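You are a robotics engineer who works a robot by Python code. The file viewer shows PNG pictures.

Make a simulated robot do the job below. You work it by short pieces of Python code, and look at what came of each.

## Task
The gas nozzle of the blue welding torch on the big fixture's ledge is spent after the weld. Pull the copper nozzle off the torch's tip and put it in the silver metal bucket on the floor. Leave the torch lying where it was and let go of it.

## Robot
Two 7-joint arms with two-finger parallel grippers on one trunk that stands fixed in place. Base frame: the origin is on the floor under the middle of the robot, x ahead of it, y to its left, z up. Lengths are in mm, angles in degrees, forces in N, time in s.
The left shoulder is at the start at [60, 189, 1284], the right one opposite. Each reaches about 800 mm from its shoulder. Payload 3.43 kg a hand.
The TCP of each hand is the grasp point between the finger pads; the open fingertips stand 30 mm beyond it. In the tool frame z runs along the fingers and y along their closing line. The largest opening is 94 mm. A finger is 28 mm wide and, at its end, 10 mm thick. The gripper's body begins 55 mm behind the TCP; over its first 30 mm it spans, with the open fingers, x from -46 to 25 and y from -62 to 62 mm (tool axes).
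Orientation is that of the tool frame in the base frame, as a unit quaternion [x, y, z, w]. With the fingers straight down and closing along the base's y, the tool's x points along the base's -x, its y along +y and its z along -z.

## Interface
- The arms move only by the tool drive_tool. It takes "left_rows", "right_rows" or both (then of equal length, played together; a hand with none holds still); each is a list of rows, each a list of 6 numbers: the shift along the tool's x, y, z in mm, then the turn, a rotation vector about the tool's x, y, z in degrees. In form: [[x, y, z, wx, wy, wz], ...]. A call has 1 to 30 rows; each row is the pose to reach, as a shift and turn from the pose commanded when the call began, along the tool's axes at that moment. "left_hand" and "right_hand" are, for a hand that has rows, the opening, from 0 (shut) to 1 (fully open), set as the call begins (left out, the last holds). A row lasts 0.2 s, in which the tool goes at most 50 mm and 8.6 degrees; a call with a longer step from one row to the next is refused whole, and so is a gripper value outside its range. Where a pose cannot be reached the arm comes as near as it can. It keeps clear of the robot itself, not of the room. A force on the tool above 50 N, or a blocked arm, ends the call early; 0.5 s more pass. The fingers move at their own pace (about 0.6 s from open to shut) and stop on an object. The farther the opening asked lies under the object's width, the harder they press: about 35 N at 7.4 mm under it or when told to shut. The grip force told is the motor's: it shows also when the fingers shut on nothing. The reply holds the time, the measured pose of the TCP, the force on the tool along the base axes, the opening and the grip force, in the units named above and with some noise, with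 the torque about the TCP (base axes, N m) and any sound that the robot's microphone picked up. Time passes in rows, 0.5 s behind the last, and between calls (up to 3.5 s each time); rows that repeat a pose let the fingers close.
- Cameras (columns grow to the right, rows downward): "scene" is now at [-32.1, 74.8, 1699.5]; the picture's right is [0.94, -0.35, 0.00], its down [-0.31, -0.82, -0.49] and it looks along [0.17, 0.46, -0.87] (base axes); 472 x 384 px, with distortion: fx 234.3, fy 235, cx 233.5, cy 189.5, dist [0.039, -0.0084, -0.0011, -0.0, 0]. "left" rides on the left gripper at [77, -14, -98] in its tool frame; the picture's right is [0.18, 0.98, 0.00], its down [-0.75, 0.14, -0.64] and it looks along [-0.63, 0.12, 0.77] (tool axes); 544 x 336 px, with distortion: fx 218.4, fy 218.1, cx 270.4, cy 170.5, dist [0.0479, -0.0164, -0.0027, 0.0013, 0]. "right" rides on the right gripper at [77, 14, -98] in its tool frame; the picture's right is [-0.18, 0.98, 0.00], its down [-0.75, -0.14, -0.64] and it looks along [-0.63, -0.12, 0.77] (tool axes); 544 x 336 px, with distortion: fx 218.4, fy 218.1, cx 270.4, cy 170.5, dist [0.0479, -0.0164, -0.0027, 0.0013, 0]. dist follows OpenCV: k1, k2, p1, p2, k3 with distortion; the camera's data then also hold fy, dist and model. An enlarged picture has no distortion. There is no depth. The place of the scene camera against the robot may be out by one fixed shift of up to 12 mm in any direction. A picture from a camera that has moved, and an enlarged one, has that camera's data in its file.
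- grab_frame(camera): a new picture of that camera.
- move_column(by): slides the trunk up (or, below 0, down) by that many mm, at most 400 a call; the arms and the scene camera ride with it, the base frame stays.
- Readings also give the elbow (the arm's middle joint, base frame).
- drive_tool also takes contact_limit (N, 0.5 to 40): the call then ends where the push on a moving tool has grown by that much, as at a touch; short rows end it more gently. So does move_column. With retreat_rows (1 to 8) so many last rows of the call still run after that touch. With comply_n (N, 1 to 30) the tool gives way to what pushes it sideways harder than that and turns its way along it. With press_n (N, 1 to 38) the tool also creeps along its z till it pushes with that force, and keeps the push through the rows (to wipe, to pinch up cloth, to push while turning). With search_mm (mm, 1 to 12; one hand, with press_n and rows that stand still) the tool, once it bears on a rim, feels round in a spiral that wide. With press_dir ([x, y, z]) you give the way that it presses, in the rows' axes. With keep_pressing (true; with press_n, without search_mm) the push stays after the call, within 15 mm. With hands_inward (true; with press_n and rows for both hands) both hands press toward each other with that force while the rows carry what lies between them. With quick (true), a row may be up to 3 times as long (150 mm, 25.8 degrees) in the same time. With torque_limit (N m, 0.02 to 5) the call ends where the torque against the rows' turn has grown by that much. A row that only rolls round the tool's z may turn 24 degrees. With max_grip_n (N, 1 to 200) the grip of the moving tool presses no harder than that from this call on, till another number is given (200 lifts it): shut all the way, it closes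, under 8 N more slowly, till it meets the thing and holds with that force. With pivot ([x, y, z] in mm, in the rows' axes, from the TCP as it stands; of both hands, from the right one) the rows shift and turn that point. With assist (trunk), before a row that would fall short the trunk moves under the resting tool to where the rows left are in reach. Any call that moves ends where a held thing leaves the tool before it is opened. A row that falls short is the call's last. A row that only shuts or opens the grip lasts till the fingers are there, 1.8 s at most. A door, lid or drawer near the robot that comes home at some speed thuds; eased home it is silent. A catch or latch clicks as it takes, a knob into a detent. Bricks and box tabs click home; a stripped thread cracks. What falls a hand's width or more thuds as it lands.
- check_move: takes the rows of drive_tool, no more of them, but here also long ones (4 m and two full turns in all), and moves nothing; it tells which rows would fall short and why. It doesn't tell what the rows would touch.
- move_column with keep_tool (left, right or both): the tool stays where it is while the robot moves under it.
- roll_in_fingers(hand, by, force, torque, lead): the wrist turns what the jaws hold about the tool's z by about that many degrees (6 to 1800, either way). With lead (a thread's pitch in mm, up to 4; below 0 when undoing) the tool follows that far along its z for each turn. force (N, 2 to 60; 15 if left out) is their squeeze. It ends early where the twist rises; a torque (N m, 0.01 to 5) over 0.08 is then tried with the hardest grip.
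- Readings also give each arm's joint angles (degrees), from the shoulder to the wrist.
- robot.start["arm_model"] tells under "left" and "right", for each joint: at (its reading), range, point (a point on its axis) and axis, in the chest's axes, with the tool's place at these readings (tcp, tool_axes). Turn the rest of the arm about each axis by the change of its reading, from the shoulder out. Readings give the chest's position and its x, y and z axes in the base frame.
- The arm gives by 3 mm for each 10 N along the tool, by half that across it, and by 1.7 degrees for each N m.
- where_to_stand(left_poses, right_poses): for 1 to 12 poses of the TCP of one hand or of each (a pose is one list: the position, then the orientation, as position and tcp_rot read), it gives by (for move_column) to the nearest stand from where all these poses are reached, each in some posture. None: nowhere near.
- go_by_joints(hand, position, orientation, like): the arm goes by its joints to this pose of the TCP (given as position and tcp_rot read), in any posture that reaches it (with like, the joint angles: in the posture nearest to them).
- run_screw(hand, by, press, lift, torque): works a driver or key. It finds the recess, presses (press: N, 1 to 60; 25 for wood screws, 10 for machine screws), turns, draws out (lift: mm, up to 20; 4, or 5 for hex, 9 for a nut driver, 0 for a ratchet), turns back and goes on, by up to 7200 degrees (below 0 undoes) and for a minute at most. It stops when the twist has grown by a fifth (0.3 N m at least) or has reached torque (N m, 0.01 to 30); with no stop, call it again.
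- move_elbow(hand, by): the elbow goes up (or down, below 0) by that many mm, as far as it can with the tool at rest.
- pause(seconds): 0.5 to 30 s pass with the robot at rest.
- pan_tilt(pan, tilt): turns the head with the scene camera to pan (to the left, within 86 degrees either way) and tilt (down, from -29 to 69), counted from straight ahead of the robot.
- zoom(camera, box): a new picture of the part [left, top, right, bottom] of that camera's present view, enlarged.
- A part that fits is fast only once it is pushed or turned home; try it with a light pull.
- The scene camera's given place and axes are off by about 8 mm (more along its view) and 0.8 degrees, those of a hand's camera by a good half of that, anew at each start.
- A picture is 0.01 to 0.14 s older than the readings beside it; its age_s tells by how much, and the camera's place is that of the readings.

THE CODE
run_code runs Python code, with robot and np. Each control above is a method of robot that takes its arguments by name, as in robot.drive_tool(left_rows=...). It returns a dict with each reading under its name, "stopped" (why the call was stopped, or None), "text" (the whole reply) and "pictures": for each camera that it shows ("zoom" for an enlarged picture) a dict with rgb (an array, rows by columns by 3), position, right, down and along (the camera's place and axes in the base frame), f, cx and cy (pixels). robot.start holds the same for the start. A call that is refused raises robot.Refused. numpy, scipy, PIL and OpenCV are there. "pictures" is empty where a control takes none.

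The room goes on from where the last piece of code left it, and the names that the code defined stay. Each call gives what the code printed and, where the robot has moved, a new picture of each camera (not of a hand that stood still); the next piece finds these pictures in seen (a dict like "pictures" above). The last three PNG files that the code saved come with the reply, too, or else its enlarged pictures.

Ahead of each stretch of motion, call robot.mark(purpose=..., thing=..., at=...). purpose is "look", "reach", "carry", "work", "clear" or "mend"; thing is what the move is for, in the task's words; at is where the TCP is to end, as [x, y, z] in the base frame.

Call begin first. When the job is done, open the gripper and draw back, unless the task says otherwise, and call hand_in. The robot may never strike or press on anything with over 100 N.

Request:
begin()

```text
The code runs in /workdir/runs/start0.
time: 0.0
left_position: [67.8, 547.0, 1075.8]
left_tcp_rot: [0.0, 1.0, 0.0, 0.001]
left_ft_force: [0.4, 0.2, -0.3]
left_ft_torque: [0.0, -0.01, 0.04]
left_grip_width: 94.0
left_finger_force: 0.1
left_joint angles: [88.8, 21.9, 27.9, 103.2, 0.0, 26.9, -88.8]
left_elbow: [62.2, 393.0, 1502.2]
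right_position: [413.6, 12.9, 1079.6]
right_tcp_rot: [0.0, 1.0, -0.001, 0.0]
right_ft_force: [-0.6, 0.4, 0.3]
right_ft_torque: [0.0, 0.0, 0.0]
right_grip_width: 94.2
right_finger_force: 0.1
right_joint angles: [-29.6, 23.7, 34.9, 85.1, 0.1, 36.3, 29.6]
right_elbow: [247.8, -80.0, 1483.0]
trunk travel left (down, up): [-856.0, 134.0]
chest position: [1.3, 2.0, 1284.0]
chest axes: [[1.0, 0.0, -0.0006], [0.0, 1.0, -0.0017], [0.0006, 0.0017, 1.0]]
head pan, tilt: [69.5, 60.7]
at 0 s; pictures: scene, right, left
```

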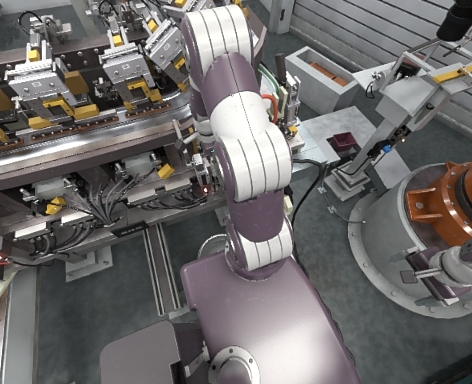

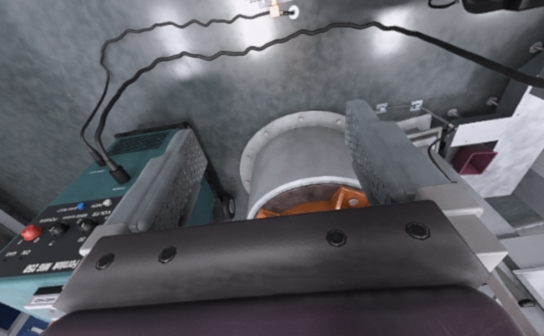

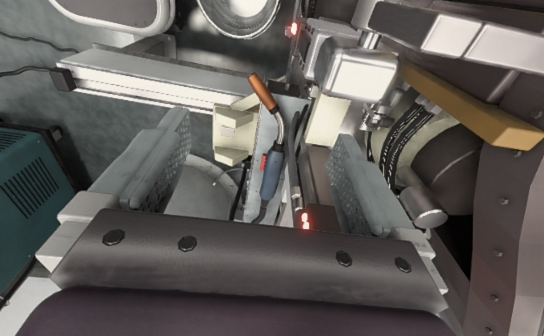

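```python
import json
print(robot.start.keys())
print(robot.start['arm_model'])
for k,p in robot.start['pictures'].items():
    print(k,{a:b for a,b in p.items() if a!='rgb'})
z=robot.zoom(camera='left',box=[190,50,350,240])
print({a:b for a,b in z['pictures']['zoom'].items() if a!='rgb'})
z2=robot.zoom(camera='left',box=[140,0,380,150])
z3=robot.zoom(camera='scene',box=[130,130,330,300])
```

```text
dict_keys(['stopped', 'text', 'time', 'left_position', 'left_tcp_rot', 'left_ft_force', 'left_ft_torque', 'left_grip_width', 'left_finger_force', 'left_joint angles', 'left_elbow', 'right_position', 'right_tcp_rot', 'right_ft_force', 'right_ft_torque', 'right_grip_width', 'right_finger_force', 'right_joint angles', 'right_elbow', 'trunk travel left (down, up)', 'chest position', 'chest axes', 'head pan, tilt', 'pictures', 'arm_model'])
{'left': {'at': [88.81, 21.91, 27.9, 103.22, -0.02, 26.93, -88.79], 'range': [[-129.0, 129.0], [-18.0, 155.0], [-26.0, 95.0], [2.0, 147.0], [-164.0, 164.0], [-115.0, 55.0], [-172.0, 172.0]], 'point': [[59.3, 186.8, -99.2], [59.3, 186.7, 0.8], [60.4, 245.6, 148.1], [63.4, 389.1, 224.4], [64.9, 459.4, 163.1], [66.7, 543.1, -0.7], [66.7, 543.2, -70.7]], 'axis': [[-0.0006, -0.0017, 1.0], [-0.9998, 0.0208, -0.0005], [-0.9998, 0.0208, -0.0005], [-0.9998, 0.0208, -0.0005], [-0.01, -0.455, 0.8904], [-0.9998, 0.0212, -0.0004], [-0.0004, -0.0025, 1.0]], 'slides': [False, False, False, False, False, False, False], 'tcp': [66.8, 543.6, -205.7], 'tool_axes': [[-1.0, 0.0, -0.0004], [0.0, 1.0, 0.0025], [0.0004, 0.0025, -1.0]]}, 'right': {'at': [-29.6, 23.69, 34.94, 85.06, 0.05, 36.29, 29.55], 'range': [[-129.0, 129.0], [-18.0, 155.0], [-26.0, 95.0], [2.0, 147.0], [-164.0, 164.0], [-115.0, 55.0], [-172.0, 172.0]], 'point': [[59.3, -190.8, -99.9], [59.3, -191.0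, 0.1], [114.7, -159.7, 145.6], [248.2, -83.9, 198.8], [317.1, -44.7, 149.7], [411.9, 9.3, 1.7], [411.9, 9.5, -68.3]], 'axis': [[0.0006, 0.0017, -1.0], [-0.494, 0.8695, 0.0012], [-0.494, 0.8695, 0.0012], [-0.494, 0.8695, 0.0012], [0.5154, 0.2939, -0.805], [-0.4933, 0.8699, 0.0018], [0.0006, 0.0023, -1.0]], 'slides': [False, False, False, False, False, False, False], 'tcp': [412.0, 9.8, -203.3], 'tool_axes': [[-1.0, -0.0001, -0.0006], [-0.0001, 1.0, 0.0023], [0.0006, 0.0023, -1.0]]}}
scene {'position': array([ -32.1,   74.8, 1699.5]), 'right': array([ 9.366e-01, -3.504e-01,  1.000e-04]), 'down': array([-0.3058, -0.8175, -0.488 ]), 'along': array([ 0.1711,  0.457 , -0.8728]), 'f': 234.3, 'cx': 233.5, 'cy': 189.5, 'fy': 235.0, 'dist': array([ 0.039 , -0.0084, -0.0011, -0.    ,  0.    ]), 'model': 'radial', 'age_s': 0.096}
right {'position': array([ 337.2,   27.1, 1178.7]), 'right': array([ 0.1856,  0.9826, -0.    ]), 'down': array([ 0.7528, -0.1421,  0.6427]), 'along': array([ 0.6315, -0.1193, -0.7661]), 'f': 218.4, 'cx': 270.4, 'cy': 170.5, 'fy': 218.1, 'dist': array([ 0.0479, -0.0164, -0.0027,  0.0013,  0.    ]), 'model': 'radial', 'age_s': 0.103}
left {'position': array([  -8.6,  534.3, 1172.7]), 'right': array([-0.1837,  0.983 , -0.0015]), 'down': array([0.755 , 0.1421, 0.6402]), 'along': array([ 0.6295,  0.1164, -0.7682]), 'f': 218.4, 'cx': 270.4, 'cy': 170.5, 'fy': 218.1, 'dist': array([ 0.0479, -0.0164, -0.0027,  0.0013,  0.    ]), 'model': 'radial', 'age_s': 0.092}
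{'position': array([  -8.6,  534.3, 1172.7]), 'right': array([-0.1837,  0.983 , -0.0015]), 'down': array([0.755 , 0.1421, 0.6402]), 'along': array([ 0.6295,  0.1164, -0.7682]), 'f': 386.3, 'cx': 272.9, 'cy': 209.8, 'age_s': 0.092}
at 0 s; pictures: 002_zoom.png, 003_zoom.png, 004_zoom.png
```

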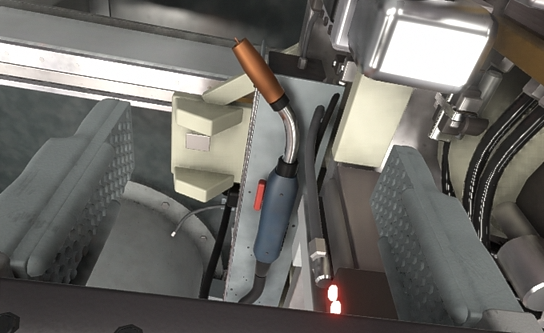

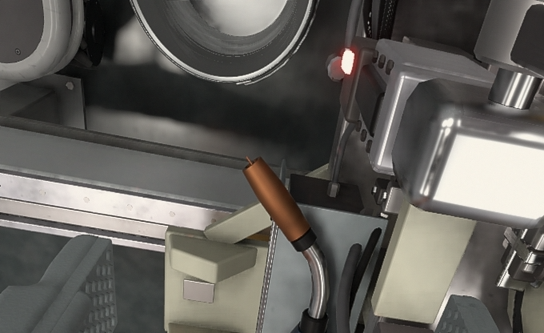

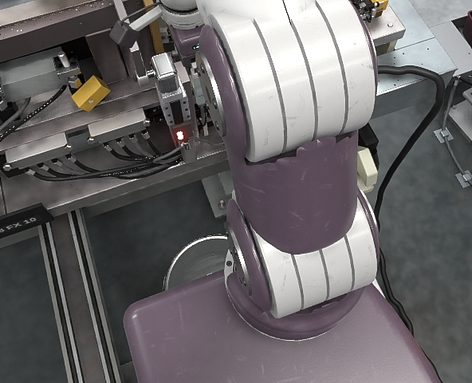

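```python
import cv2
from PIL import Image
from scipy.spatial.transform import Rotation as R
np.set_printoptions(precision=3,suppress=True)
def ray(p,u,v):
    fy=p.get('fy',p['f'])
    if 'dist' in p and p['dist'] is not None:
        K=np.array([[p['f'],0,p['cx']],[0,fy,p['cy']],[0,0,1.]])
        x,y=cv2.undistortPoints(np.array([[[u,v]]],float),K,np.array(p['dist'],float))[0,0]
    else:
        x=(u-p['cx'])/p['f'];y=(v-p['cy'])/fy
    d=x*np.array(p['right'])+y*np.array(p['down'])+np.array(p['along'])
    return np.array(p['position'],float),d/np.linalg.norm(d)
def atz(p,u,v,z):
    o,d=ray(p,u,v);return o+d*(z-o[2])/d[2]
def proj(p,X):
    X=np.array(X,float)-p['position']
    c=np.array([X@p['right'],X@p['down'],X@p['along']])
    fy=p.get('fy',p['f'])
    K=np.array([[p['f'],0,p['cx']],[0,fy,p['cy']],[0,0,1.]])
    d=np.array(p['dist'],float) if 'dist' in p else np.zeros(5)
    return cv2.projectPoints(c.reshape(1,1,3),np.zeros(3),np.zeros(3),K,d)[0][0,0]
def tri(rays):
    A=np.zeros((3,3));b=np.zeros(3)
    for o,d in rays:
        M=np.eye(3)-np.outer(d,d);A+=M;b+=M@o
    X=np.linalg.solve(A,b)
    return X,[float(np.linalg.norm(np.cross(X-o,d))) for o,d in rays]
def save(p,name,s=2):
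    im=Image.fromarray(np.array(p['rgb']).astype(np.uint8));im=im.resize((im.width*s,im.height*s),Image.LANCZOS);im.save(name)
def Z(cam,box):
    return robot.zoom(camera=cam,box=box)['pictures']['zoom']
L0=robot.start['pictures']['left'];S0=robot.start['pictures']['scene'];R0=robot.start['pictures']['right']
L0a=Z('left',[215,60,325,140]);L0b=Z('left',[200,135,340,230])
save(L0,'a.png',3);save(L0a,'b.png');save(L0b,'c.png')
for p in (L0a,L0b):print({a:b for a,b in p.items() if a!='rgb'})
```

```text
{'position': array([  -8.6,  534.3, 1172.7]), 'right': array([-0.184,  0.983, -0.002]), 'down': array([0.755, 0.142, 0.64 ]), 'along': array([ 0.629,  0.116, -0.768]), 'f': 923.8, 'cx': 273.7, 'cy': 461.2, 'age_s': 0.092}
{'position': array([  -8.6,  534.3, 1172.7]), 'right': array([-0.184,  0.983, -0.002]), 'down': array([0.755, 0.142, 0.64 ]), 'along': array([ 0.629,  0.116, -0.768]), 'f': 764.9, 'cx': 273.6, 'cy': 124.2, 'age_s': 0.092}
at 0 s; pictures: a.png, b.png, c.png
```

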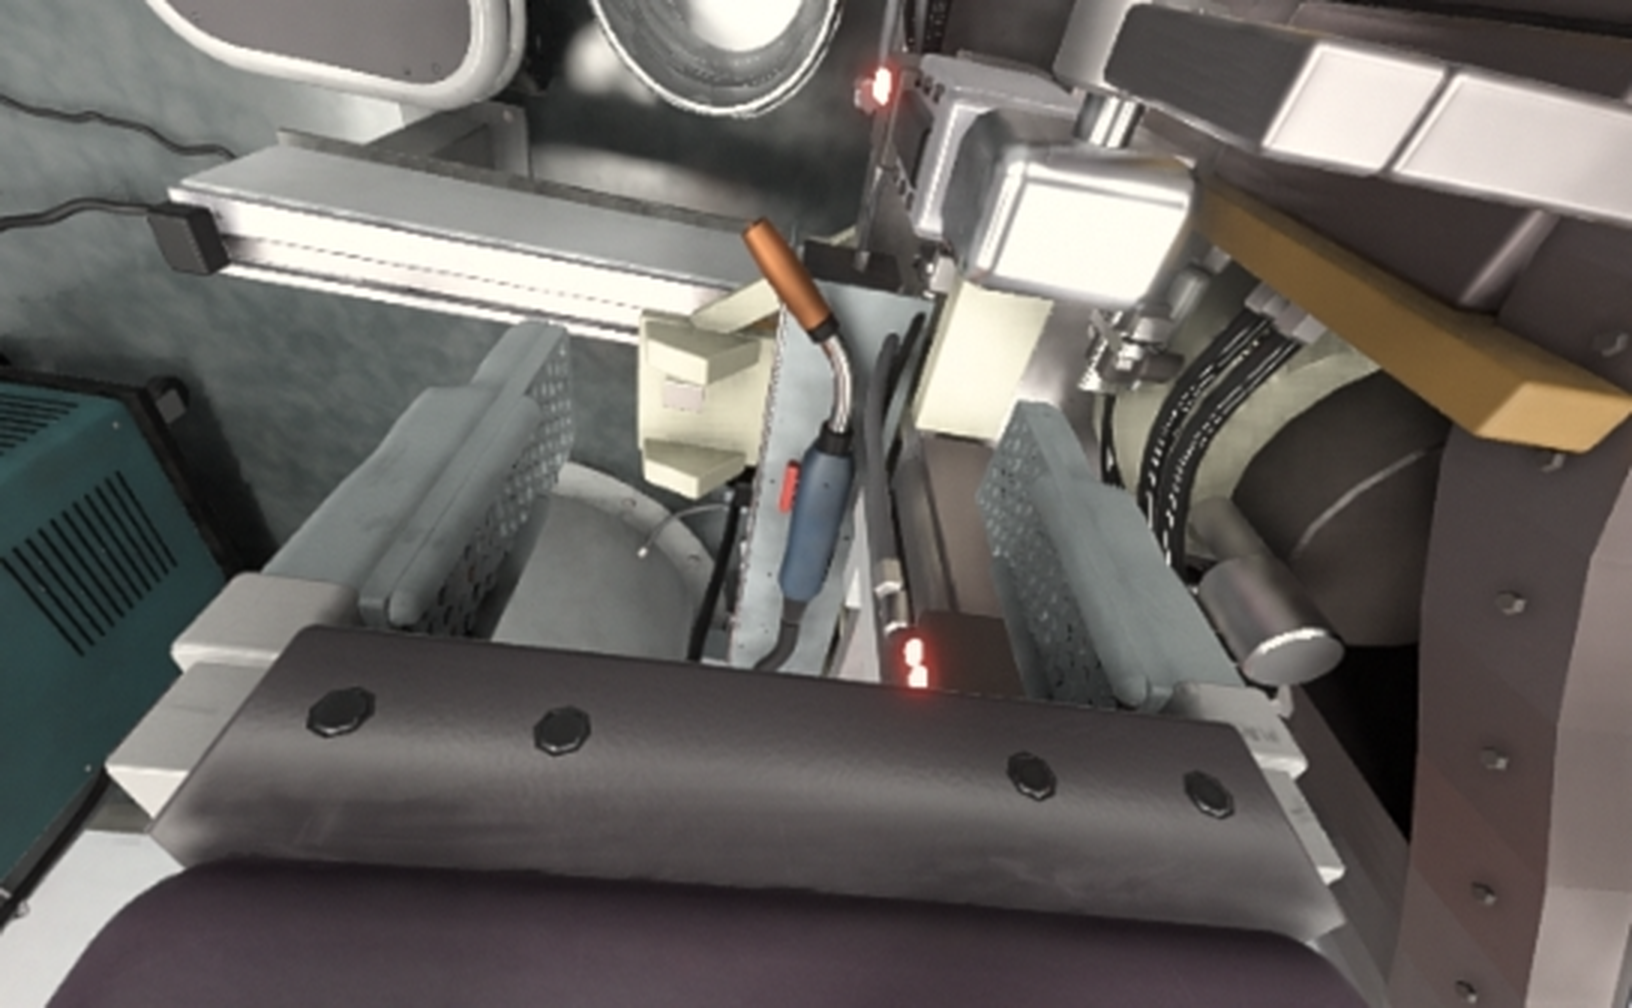

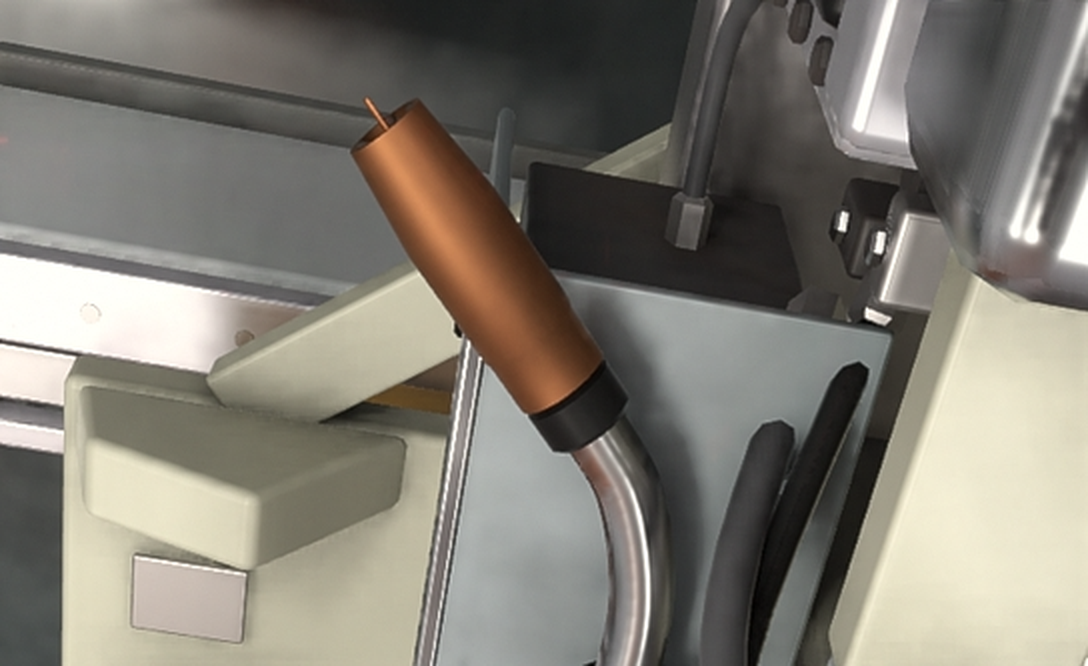

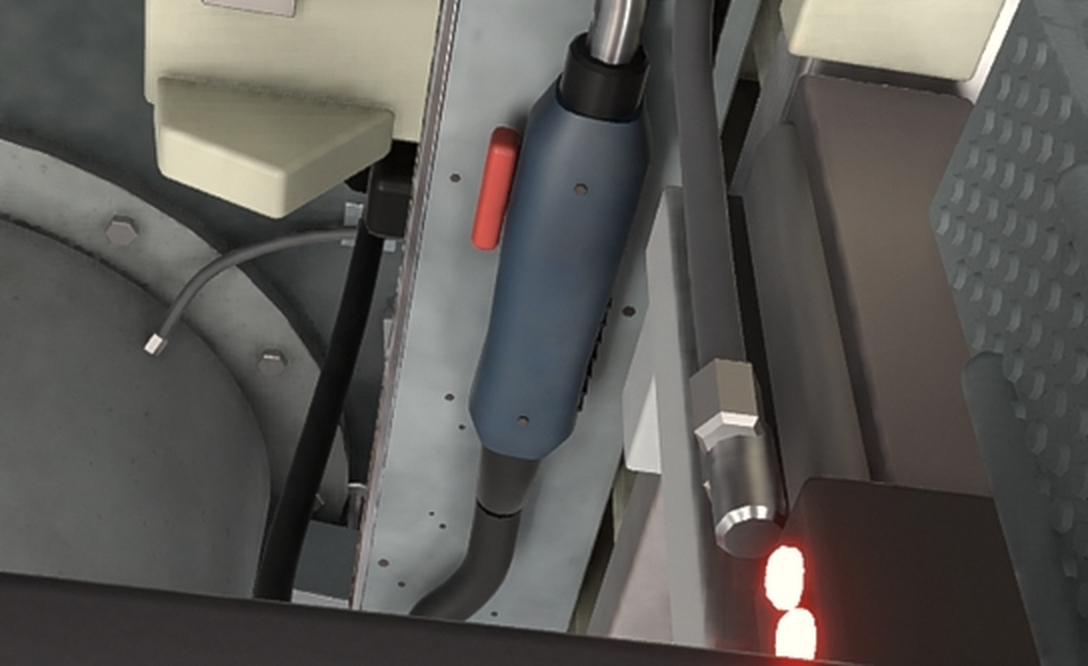

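```python
save(S0,'a.png',3)
S0a=Z('scene',[160,100,250,200]);S0b=Z('scene',[250,60,370,230])
save(S0a,'b.png');save(S0b,'c.png')
```

```text
at 0 s; pictures: a.png, b.png, c.png
```

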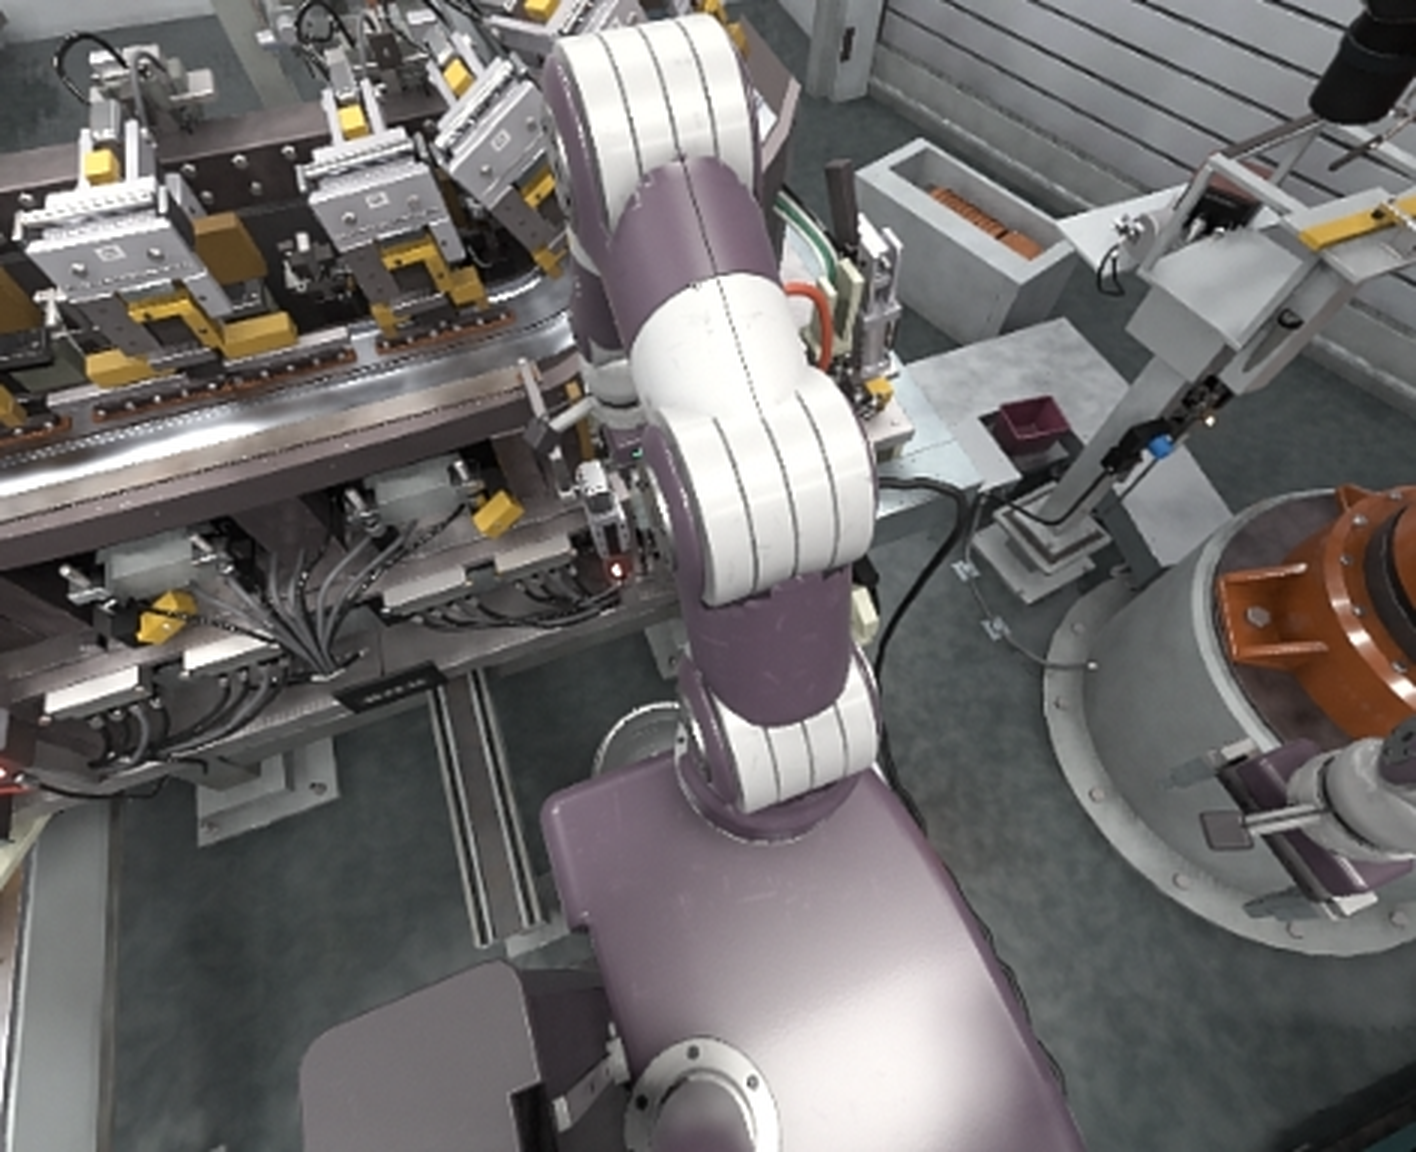

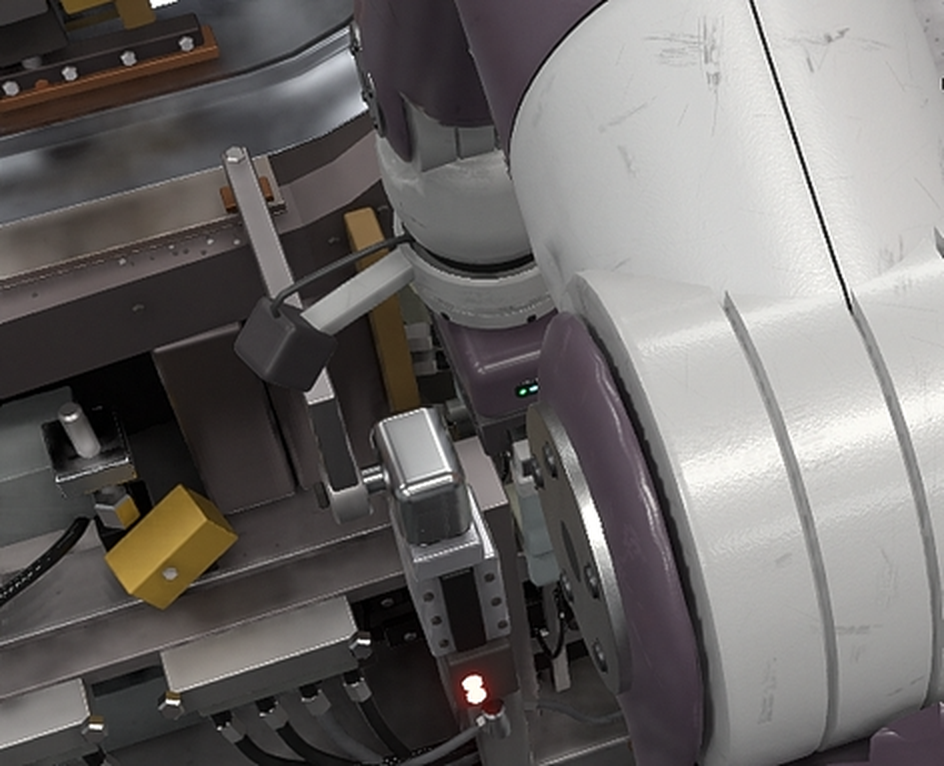

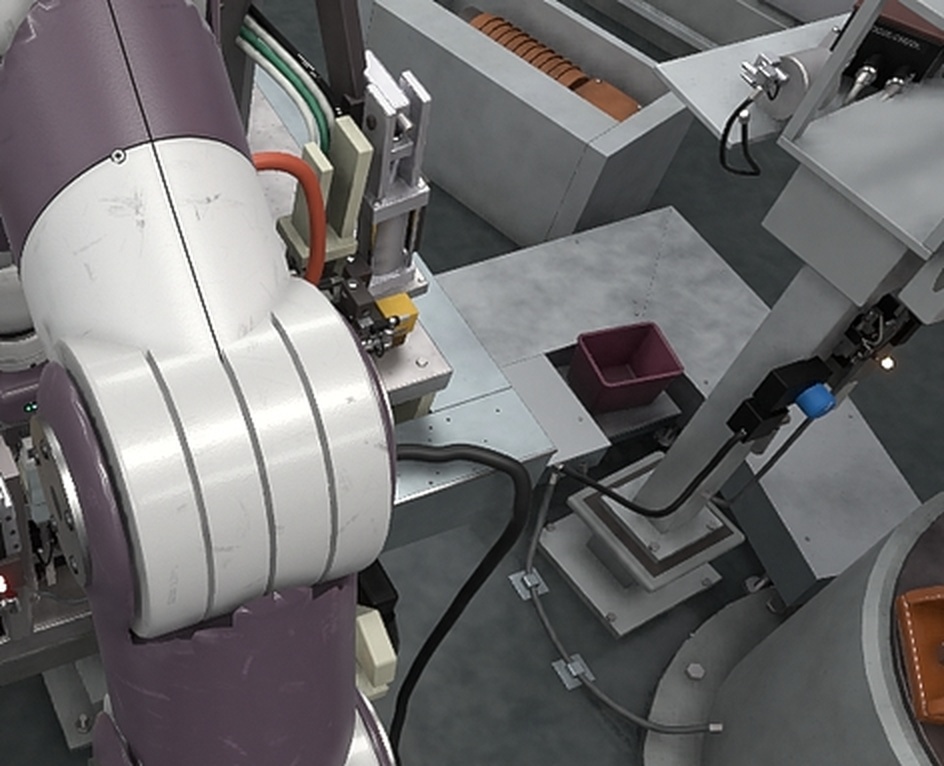

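```python
print('LED',tri([ray(S0a,474/2,689/2),ray(L0,881/3,87/3)]))
def plane(p,a,b):
    o,d1=ray(p,*a);_,d2=ray(p,*b);n=np.cross(d1,d2);return o,n/np.linalg.norm(n)
def hit(r,pl):
    o,d=r;return o+d*((pl[0]-o)@pl[1])/(d@pl[1])
pl=plane(L0b,(445/2,0),(352/2,608/2))
print(pl)
for q in [(395/2,505/2),(552/2,452/2)]:print(hit(ray(S0b,*q),pl))
for z in (750,800,850,900):
    print(z,'tip',atz(L0a,386/2,125/2,z),'base',atz(L0a,567/2,388/2,z),'h0',atz(L0b,603/2,100/2,z),'h1',atz(L0b,515/2,445/2,z))
print('cyl top',tri([ray(S0a,413/2,445/2),ray(L0,1080/3,230/3)]))
print('cream',tri([ray(S0b,385/2,655/2),ray(L0b,215/2,195/2)]))
```

```text
LED (array([ 28.099, 571.986, 825.575]), [2.1156949160352534, 2.11569491603528])
(array([  -8.6,  534.3, 1172.7]), array([ 0.01 , -1.   , -0.026]))
[442.534 549.274 769.405]
[631.767 551.25  768.714]
750 tip [120.795 521.834 750.   ] base [172.814 572.308 750.   ] h0 [271.158 604.79  750.   ] h1 [441.524 604.538 750.   ]
800 tip [105.49  523.309 800.   ] base [151.355 567.813 800.   ] h0 [238.066 596.452 800.   ] h1 [388.28  596.229 800.   ]
850 tip [ 90.184 524.783 850.   ] base [129.896 563.317 850.   ] h0 [204.974 588.114 850.   ] h1 [335.037 587.921 850.   ]
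900 tip [ 74.878 526.258 900.   ] base [108.437 558.821 900.   ] h0 [171.882 579.776 900.   ] h1 [281.793 579.613 900.   ]
cyl top (array([  27.255,  604.775, 1008.836]), [1.6373534195652437, 1.6373534195651902])
cream (array([423.496, 457.726, 626.09 ]), [11.956460919054146, 11.956460919054283])
at 0 s; pictures: none, as the robot has not moved
```

```python
S0c=Z('scene',[185,220,245,270]);L0c=Z('left',[185,0,295,60]);S0d=Z('scene',[380,225,472,320])
save(S0c,'a.png');save(L0c,'b.png');save(S0d,'c.png')
```

```text
at 0 s; pictures: a.png, b.png, c.png
```

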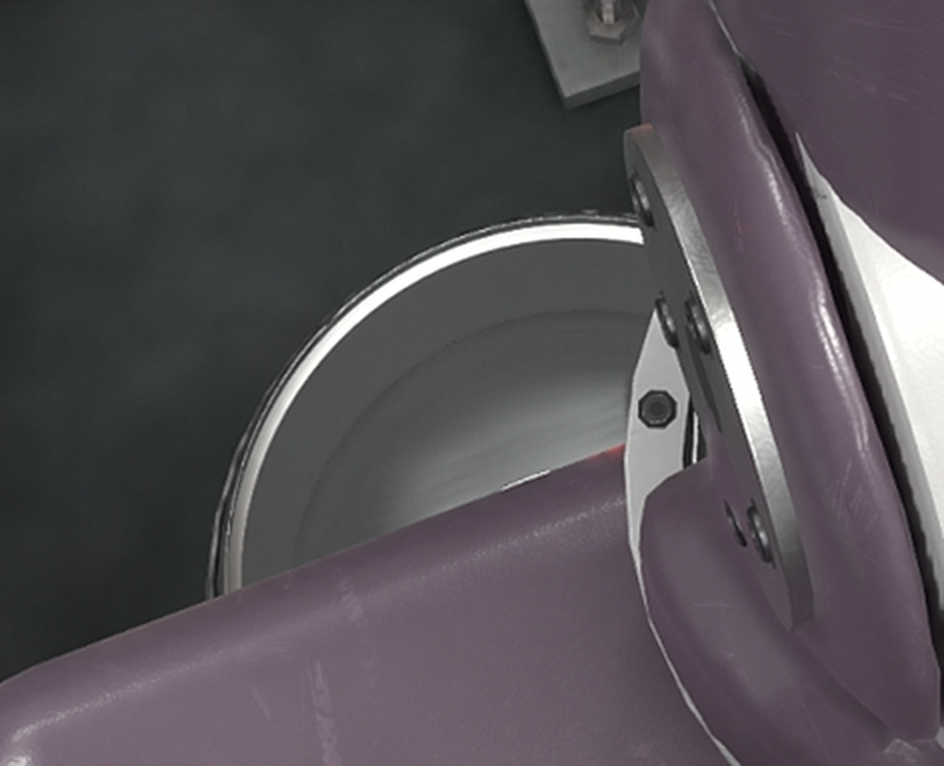

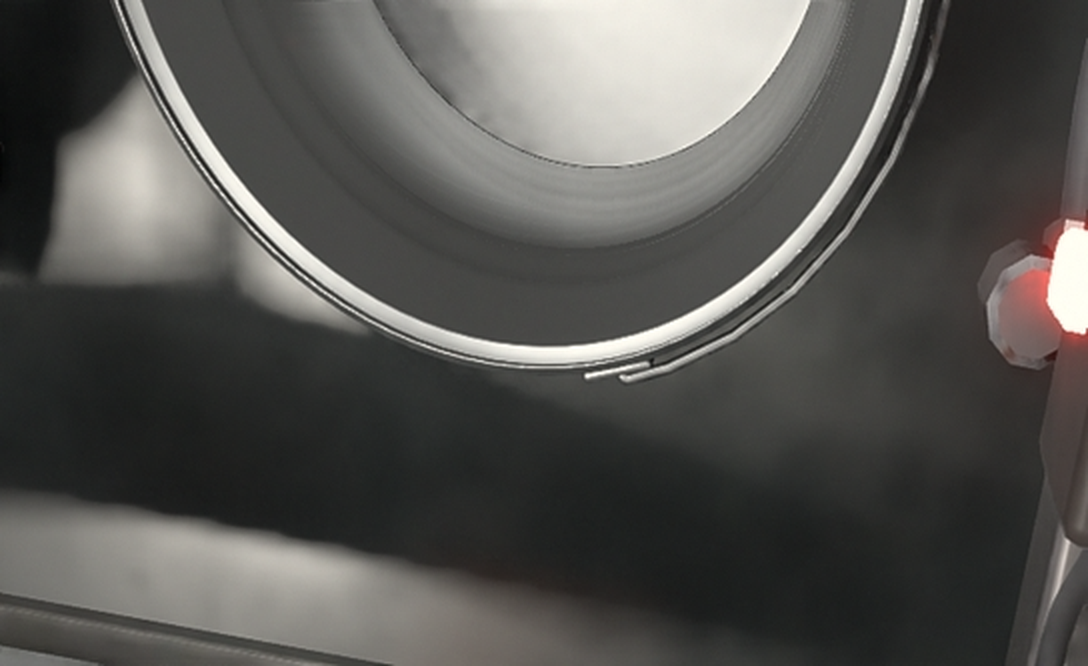

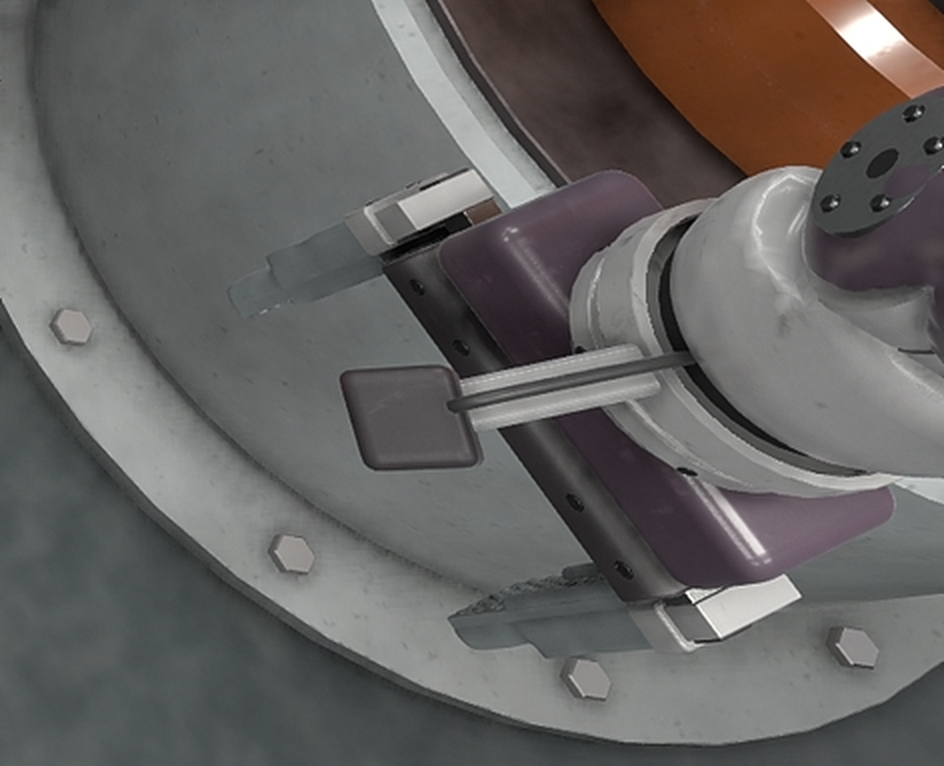

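```python
from scipy.optimize import least_squares
def circ(P):
    P=np.array(P)[:,:2];A=np.c_[2*P,np.ones(len(P))];s=np.linalg.lstsq(A,(P**2).sum(1),rcond=None)[0];return s[:2],np.sqrt(s[2]+s[0]**2+s[1]**2)
sr=[(233,580),(250,470),(320,345),(420,268),(530,234),(635,236)]
lr=[(135,5),(200,150),(310,268),(430,335),(560,357),(700,318),(820,215),(912,10)]
lb=[(378,5),(450,105),(530,153),(610,167),(700,138),(770,75),(808,5)]
print('bottom',circ([atz(L0c,u/2,v/2,8) for u,v in lb]))
for z in (150,200,250,300,350):
    print(z,circ([atz(S0c,u/2,v/2,z) for u,v in sr]),circ([atz(L0c,u/2,v/2,z) for u,v in lr]))
def frame(z,y):
    z=np.array(z,float);z/=np.linalg.norm(z);y=np.array(y,float);y-=z*(y@z);y/=np.linalg.norm(y);return np.c_[np.cross(y,z),y,z]
def Q(M):return list(R.from_matrix(M).as_quat())
def wts(**k):
    try:
        r=robot.where_to_stand(**{a+'_poses':[list(map(float,p))+Q(M) for p,M in v] for a,v in k.items()});return r['text']
    except robot.Refused as e:return str(e)
for name,p,M in [('handle down',[330,598,790],frame([0,0,-1],[0,1,0])),('handle 45',[330,598,790],frame([0,1,-1],[0,1,1])),('handle flat',[280,575,820],frame([0,1,-.1],[1,0,0])),('nozzle flat',[125,540,790],frame([-.7,.7,0],[0,0,1])),('bucket',[30,440,450],frame([-.7,.7,-.2],[0,0,1]))]:
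    print(name,wts(right=[(p,M)]))
```

```text
bottom (array([ 18.122, 429.073]), np.float64(101.34834662549568))
150 (array([ 21.952, 450.281]), np.float64(140.69444807715857)) (array([ 23.364, 416.894]), np.float64(149.16811828716524))
200 (array([ 20.208, 438.165]), np.float64(136.15445297947636)) (array([ 21.802, 422.634]), np.float64(141.87526025035578))
250 (array([ 18.464, 426.049]), np.float64(131.614457881794)) (array([ 20.239, 428.374]), np.float64(134.58240221355476))
300 (array([ 16.719, 413.933]), np.float64(127.07446278411335)) (array([ 18.676, 434.114]), np.float64(127.28954417676417))
350 (array([ 14.975, 401.816]), np.float64(122.534467686431)) (array([ 17.113, 439.854]), np.float64(119.99668613998071))
handle down by: None
handle 45 by: None
handle flat by: None
nozzle flat by: None
bucket by: -800.0
at 0 s; pictures: scene
```

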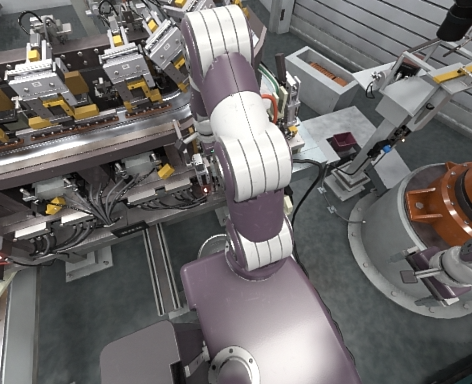

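```python
L0d=Z('left',[30,0,230,125]);L0e=Z('left',[270,20,440,240]);
save(L0d,'a.png');save(L0e,'b.png');save(R0,'c.png',2)
print('plate',atz(L0,522/3,105/3,10))
for z in (200,300,400,500,600,700):
    print(z,atz(L0,175/3,192/3,z),atz(L0,215/3,275/3,z),atz(L0,630/3,342/3,z),atz(L0,280/3,135/3,z))
```

```text
plate [244.745 137.53   10.   ]
200 [ 399.34  -263.604  200.   ] [ 510.884 -254.695  200.   ] [498.567 335.83  200.   ] [ 298.718 -103.792  200.   ]
300 [ 357.401 -181.574  300.   ] [ 457.478 -173.581  300.   ] [446.427 356.234 300.   ] [267.124 -38.192 300.   ]
400 [315.462 -99.544 400.   ] [404.071 -92.467 400.   ] [394.286 376.638 400.   ] [235.53   27.408 400.   ]
500 [273.523 -17.515 500.   ] [350.665 -11.353 500.   ] [342.146 397.042 500.   ] [203.935  93.008 500.   ]
600 [231.584  64.515 600.   ] [297.258  69.761 600.   ] [290.006 417.446 600.   ] [172.341 158.608 600.   ]
700 [189.645 146.545 700.   ] [243.852 150.875 700.   ] [237.866 437.85  700.   ] [140.747 224.208 700.   ]
at 0 s; pictures: a.png, b.png, c.png
```

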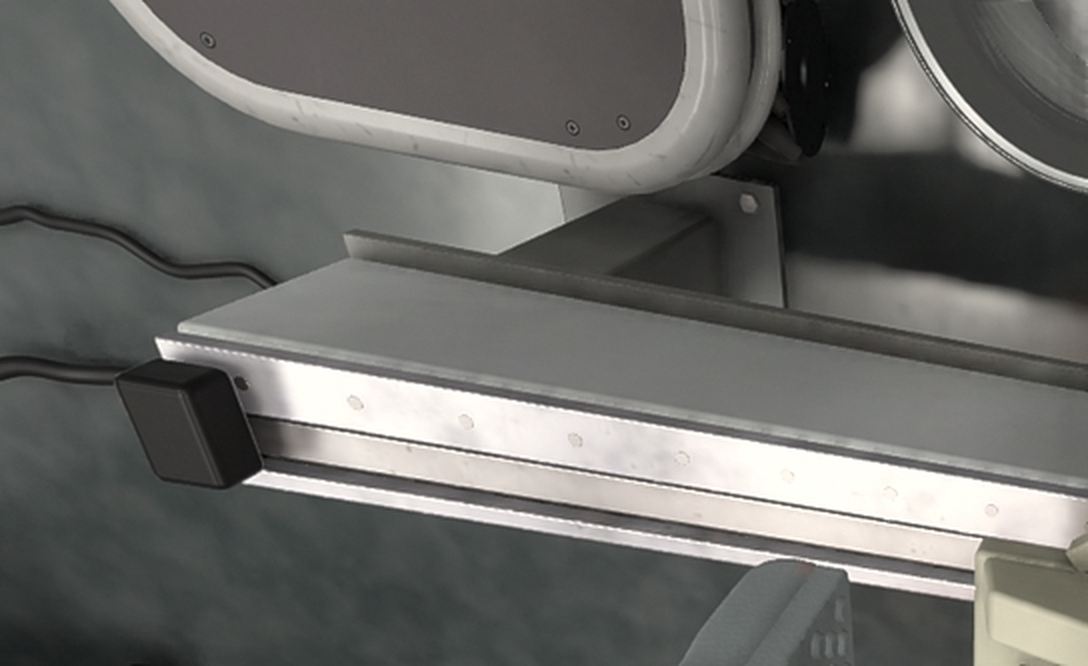

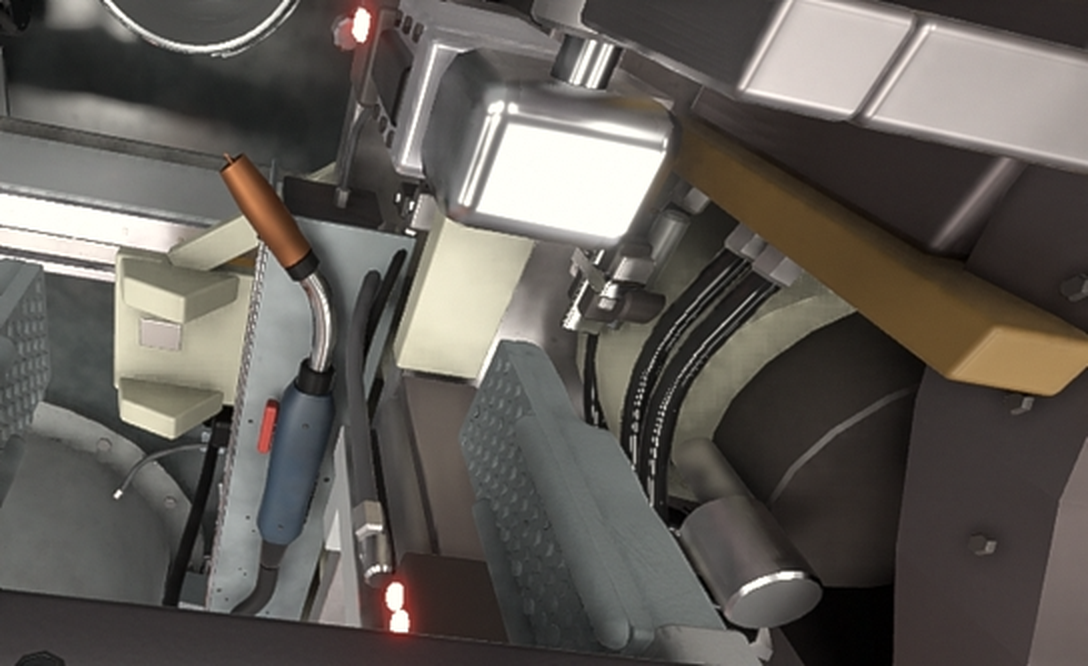

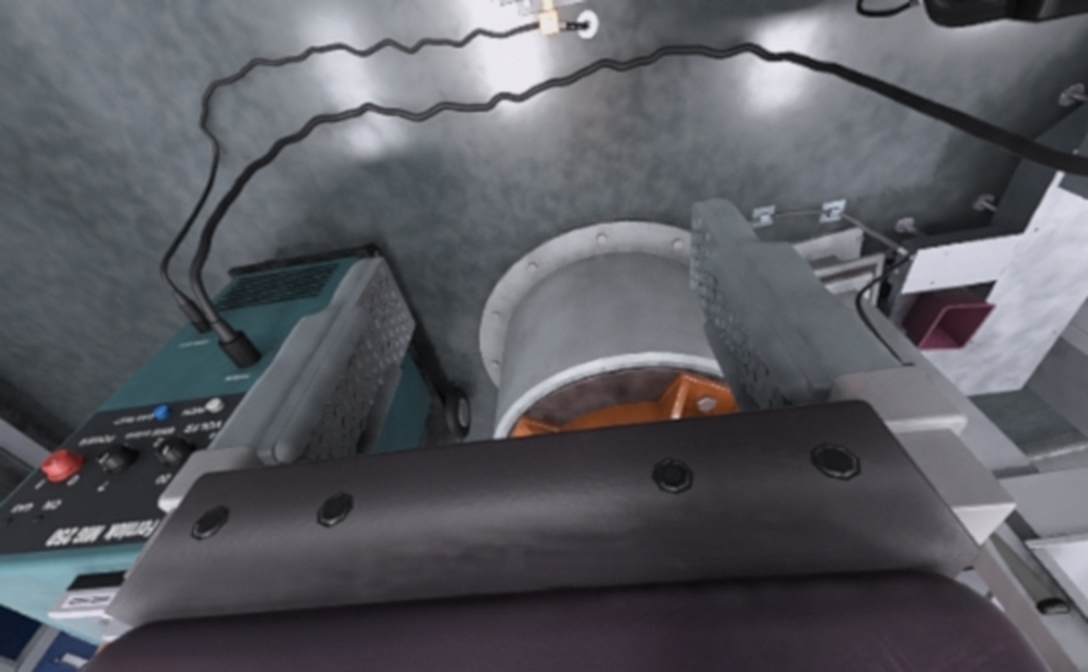

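```python
from scipy.spatial.transform import Slerp
from scipy.interpolate import CubicSpline, PchipInterpolator
last=robot.start
def meas(h,r=None):
    r=r or last
    return np.array(r[h+'_position'],float),R.from_quat(r[h+'_tcp_rot']).as_matrix()
cmd={h:meas(h) for h in('left','right')}
def path(start,way,n=None,v=40.,w=7.):
    P=[start[0]]+[np.array(p,float) for p,_ in way];Ms=[start[1]]+[M for _,M in way]
    c=[max(np.linalg.norm(P[i+1]-P[i])/v,np.degrees(R.from_matrix(Ms[i].T@Ms[i+1]).magnitude())/w,1e-3) for i in range(len(way))]
    s=np.r_[0,np.cumsum(c)]
    if n is None:n=int(np.ceil(s[-1]*1.25))+1
    t=np.arange(1,n+1)/n;a=.2
    e=np.where(t<a,t*t/(2*a),np.where(t>1-a,(1-a)-(1-t)**2/(2*a),t-a/2))/(1-a)
    u=np.clip(e*s[-1],0,s[-1])
    return list(zip(PchipInterpolator(s,np.array(P))(u),Slerp(s,R.from_matrix(np.array(Ms)))(u).as_matrix()))
def rows(h,poses):
    p0,M0=cmd[h]
    return [[float(x) for x in np.r_[M0.T@(p-p0),np.degrees(R.from_matrix(M0.T@M).as_rotvec())]] for p,M in poses]
def show(r,hs=('left','right')):
    print('t',r['time'],'stopped',r['stopped'],'chest',r.get('chest position'))
    for h in hs:
        print(h,np.array(r[h+'_position']),np.array(r[h+'_tcp_rot']),'F',r[h+'_ft_force'],'T',r[h+'_ft_torque'],'w',r[h+'_grip_width'],'g',r[h+'_finger_force'],'q',r[h+'_joint angles'],'elb',r[h+'_elbow'])
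    for l in r['text'].split('\n'):
        if not l.startswith(('left_','right_','time','chest','head','trunk')):print('  >',l)
def plan(left=None,right=None,n=None,v=40.,w=7.):
    W={h:x for h,x in(('left',left),('right',right)) if x is not None}
    if n is None:n=max(len(path(cmd[h],x,None,v,w)) for h,x in W.items())
    return {h:path(cmd[h],x,n,v,w) for h,x in W.items()}
def chk(**k):
    P=plan(**k);print(len(list(P.values())[0]),'rows:',robot.check_move(**{h+'_rows':rows(h,x) for h,x in P.items()})['text'])
def go(left=None,right=None,n=None,v=40.,w=7.,**k):
    global last
    P=plan(left,right,n,v,w)
    last=robot.drive_tool(**{h+'_rows':rows(h,x) for h,x in P.items()},**k)
    for h,x in P.items():
        cmd[h]=x[-1] if last['stopped'] is None else meas(h)
    show(last,tuple(P));return last
def Rx(a):return R.from_euler('x',a,degrees=True).as_matrix()
def Ry(a):return R.from_euler('y',a,degrees=True).as_matrix()
def Rz(a):return R.from_euler('z',a,degrees=True).as_matrix()
DOWN=frame([0,0,-1],[0,1,0])
for z in (850,900,950,1000,1050):print(z,atz(L0b,695/2,400/2,z),atz(L0b,785/2,575/2,z))
way=[([170,510,1050],Rx(8)@DOWN),([290,505,990],Rx(18)@DOWN)]
print((Rx(18)@DOWN)[:,2])
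chk(left=way)
robot.mark(purpose='reach',thing='blue welding torch',at=[290,505,990])
r=go(left=way,left_hand=0.75)
```

```text
850 [305.708 637.511 850.   ] [380.696 687.305 850.   ]
900 [257.008 621.519 900.   ] [320.377 663.598 900.   ]
950 [208.309 605.528 950.   ] [260.059 639.891 950.   ]
1000 [ 159.609  589.536 1000.   ] [ 199.74   616.184 1000.   ]
1050 [ 110.909  573.544 1050.   ] [ 139.422  592.477 1050.   ]
[ 0.     0.309 -0.951]
9 rows: every row is in reach
t 3.0 stopped None chest [1.2, 1.8, 1283.5]
left [289.9 505.6 989.4] [0.    0.988 0.156 0.001] F [0.3, 0.6, -0.5] T [0.04, 0.01, 0.01] w 71.2 g 0.1 q [47.8, 12.5, 72.4, 70.6, -48.4, 16.1, -1.8] elb [193.2, 333.6, 1418.1]
  > left joints allow a turn about the tool's z of: [240.0, -190.0]
at 3 s; pictures: scene, left
```

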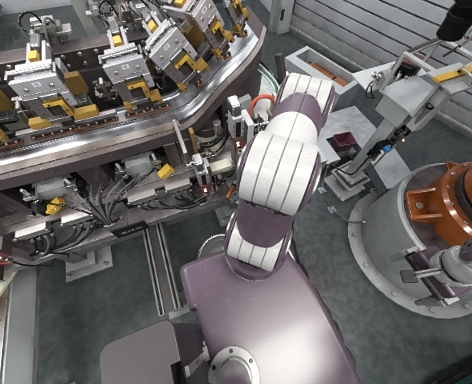

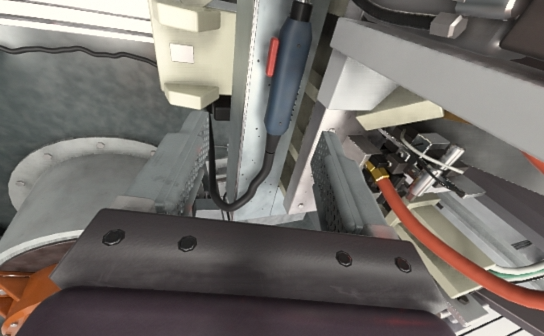

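```python
L1=seen['left'];S1=seen['scene']
L1a=Z('left',[220,0,350,170]);S1a=Z('scene',[195,85,295,215])
save(L1,'a.png',3);save(L1a,'b.png');save(S1a,'c.png')
```

```text
at 3 s; pictures: a.png, b.png, c.png
```

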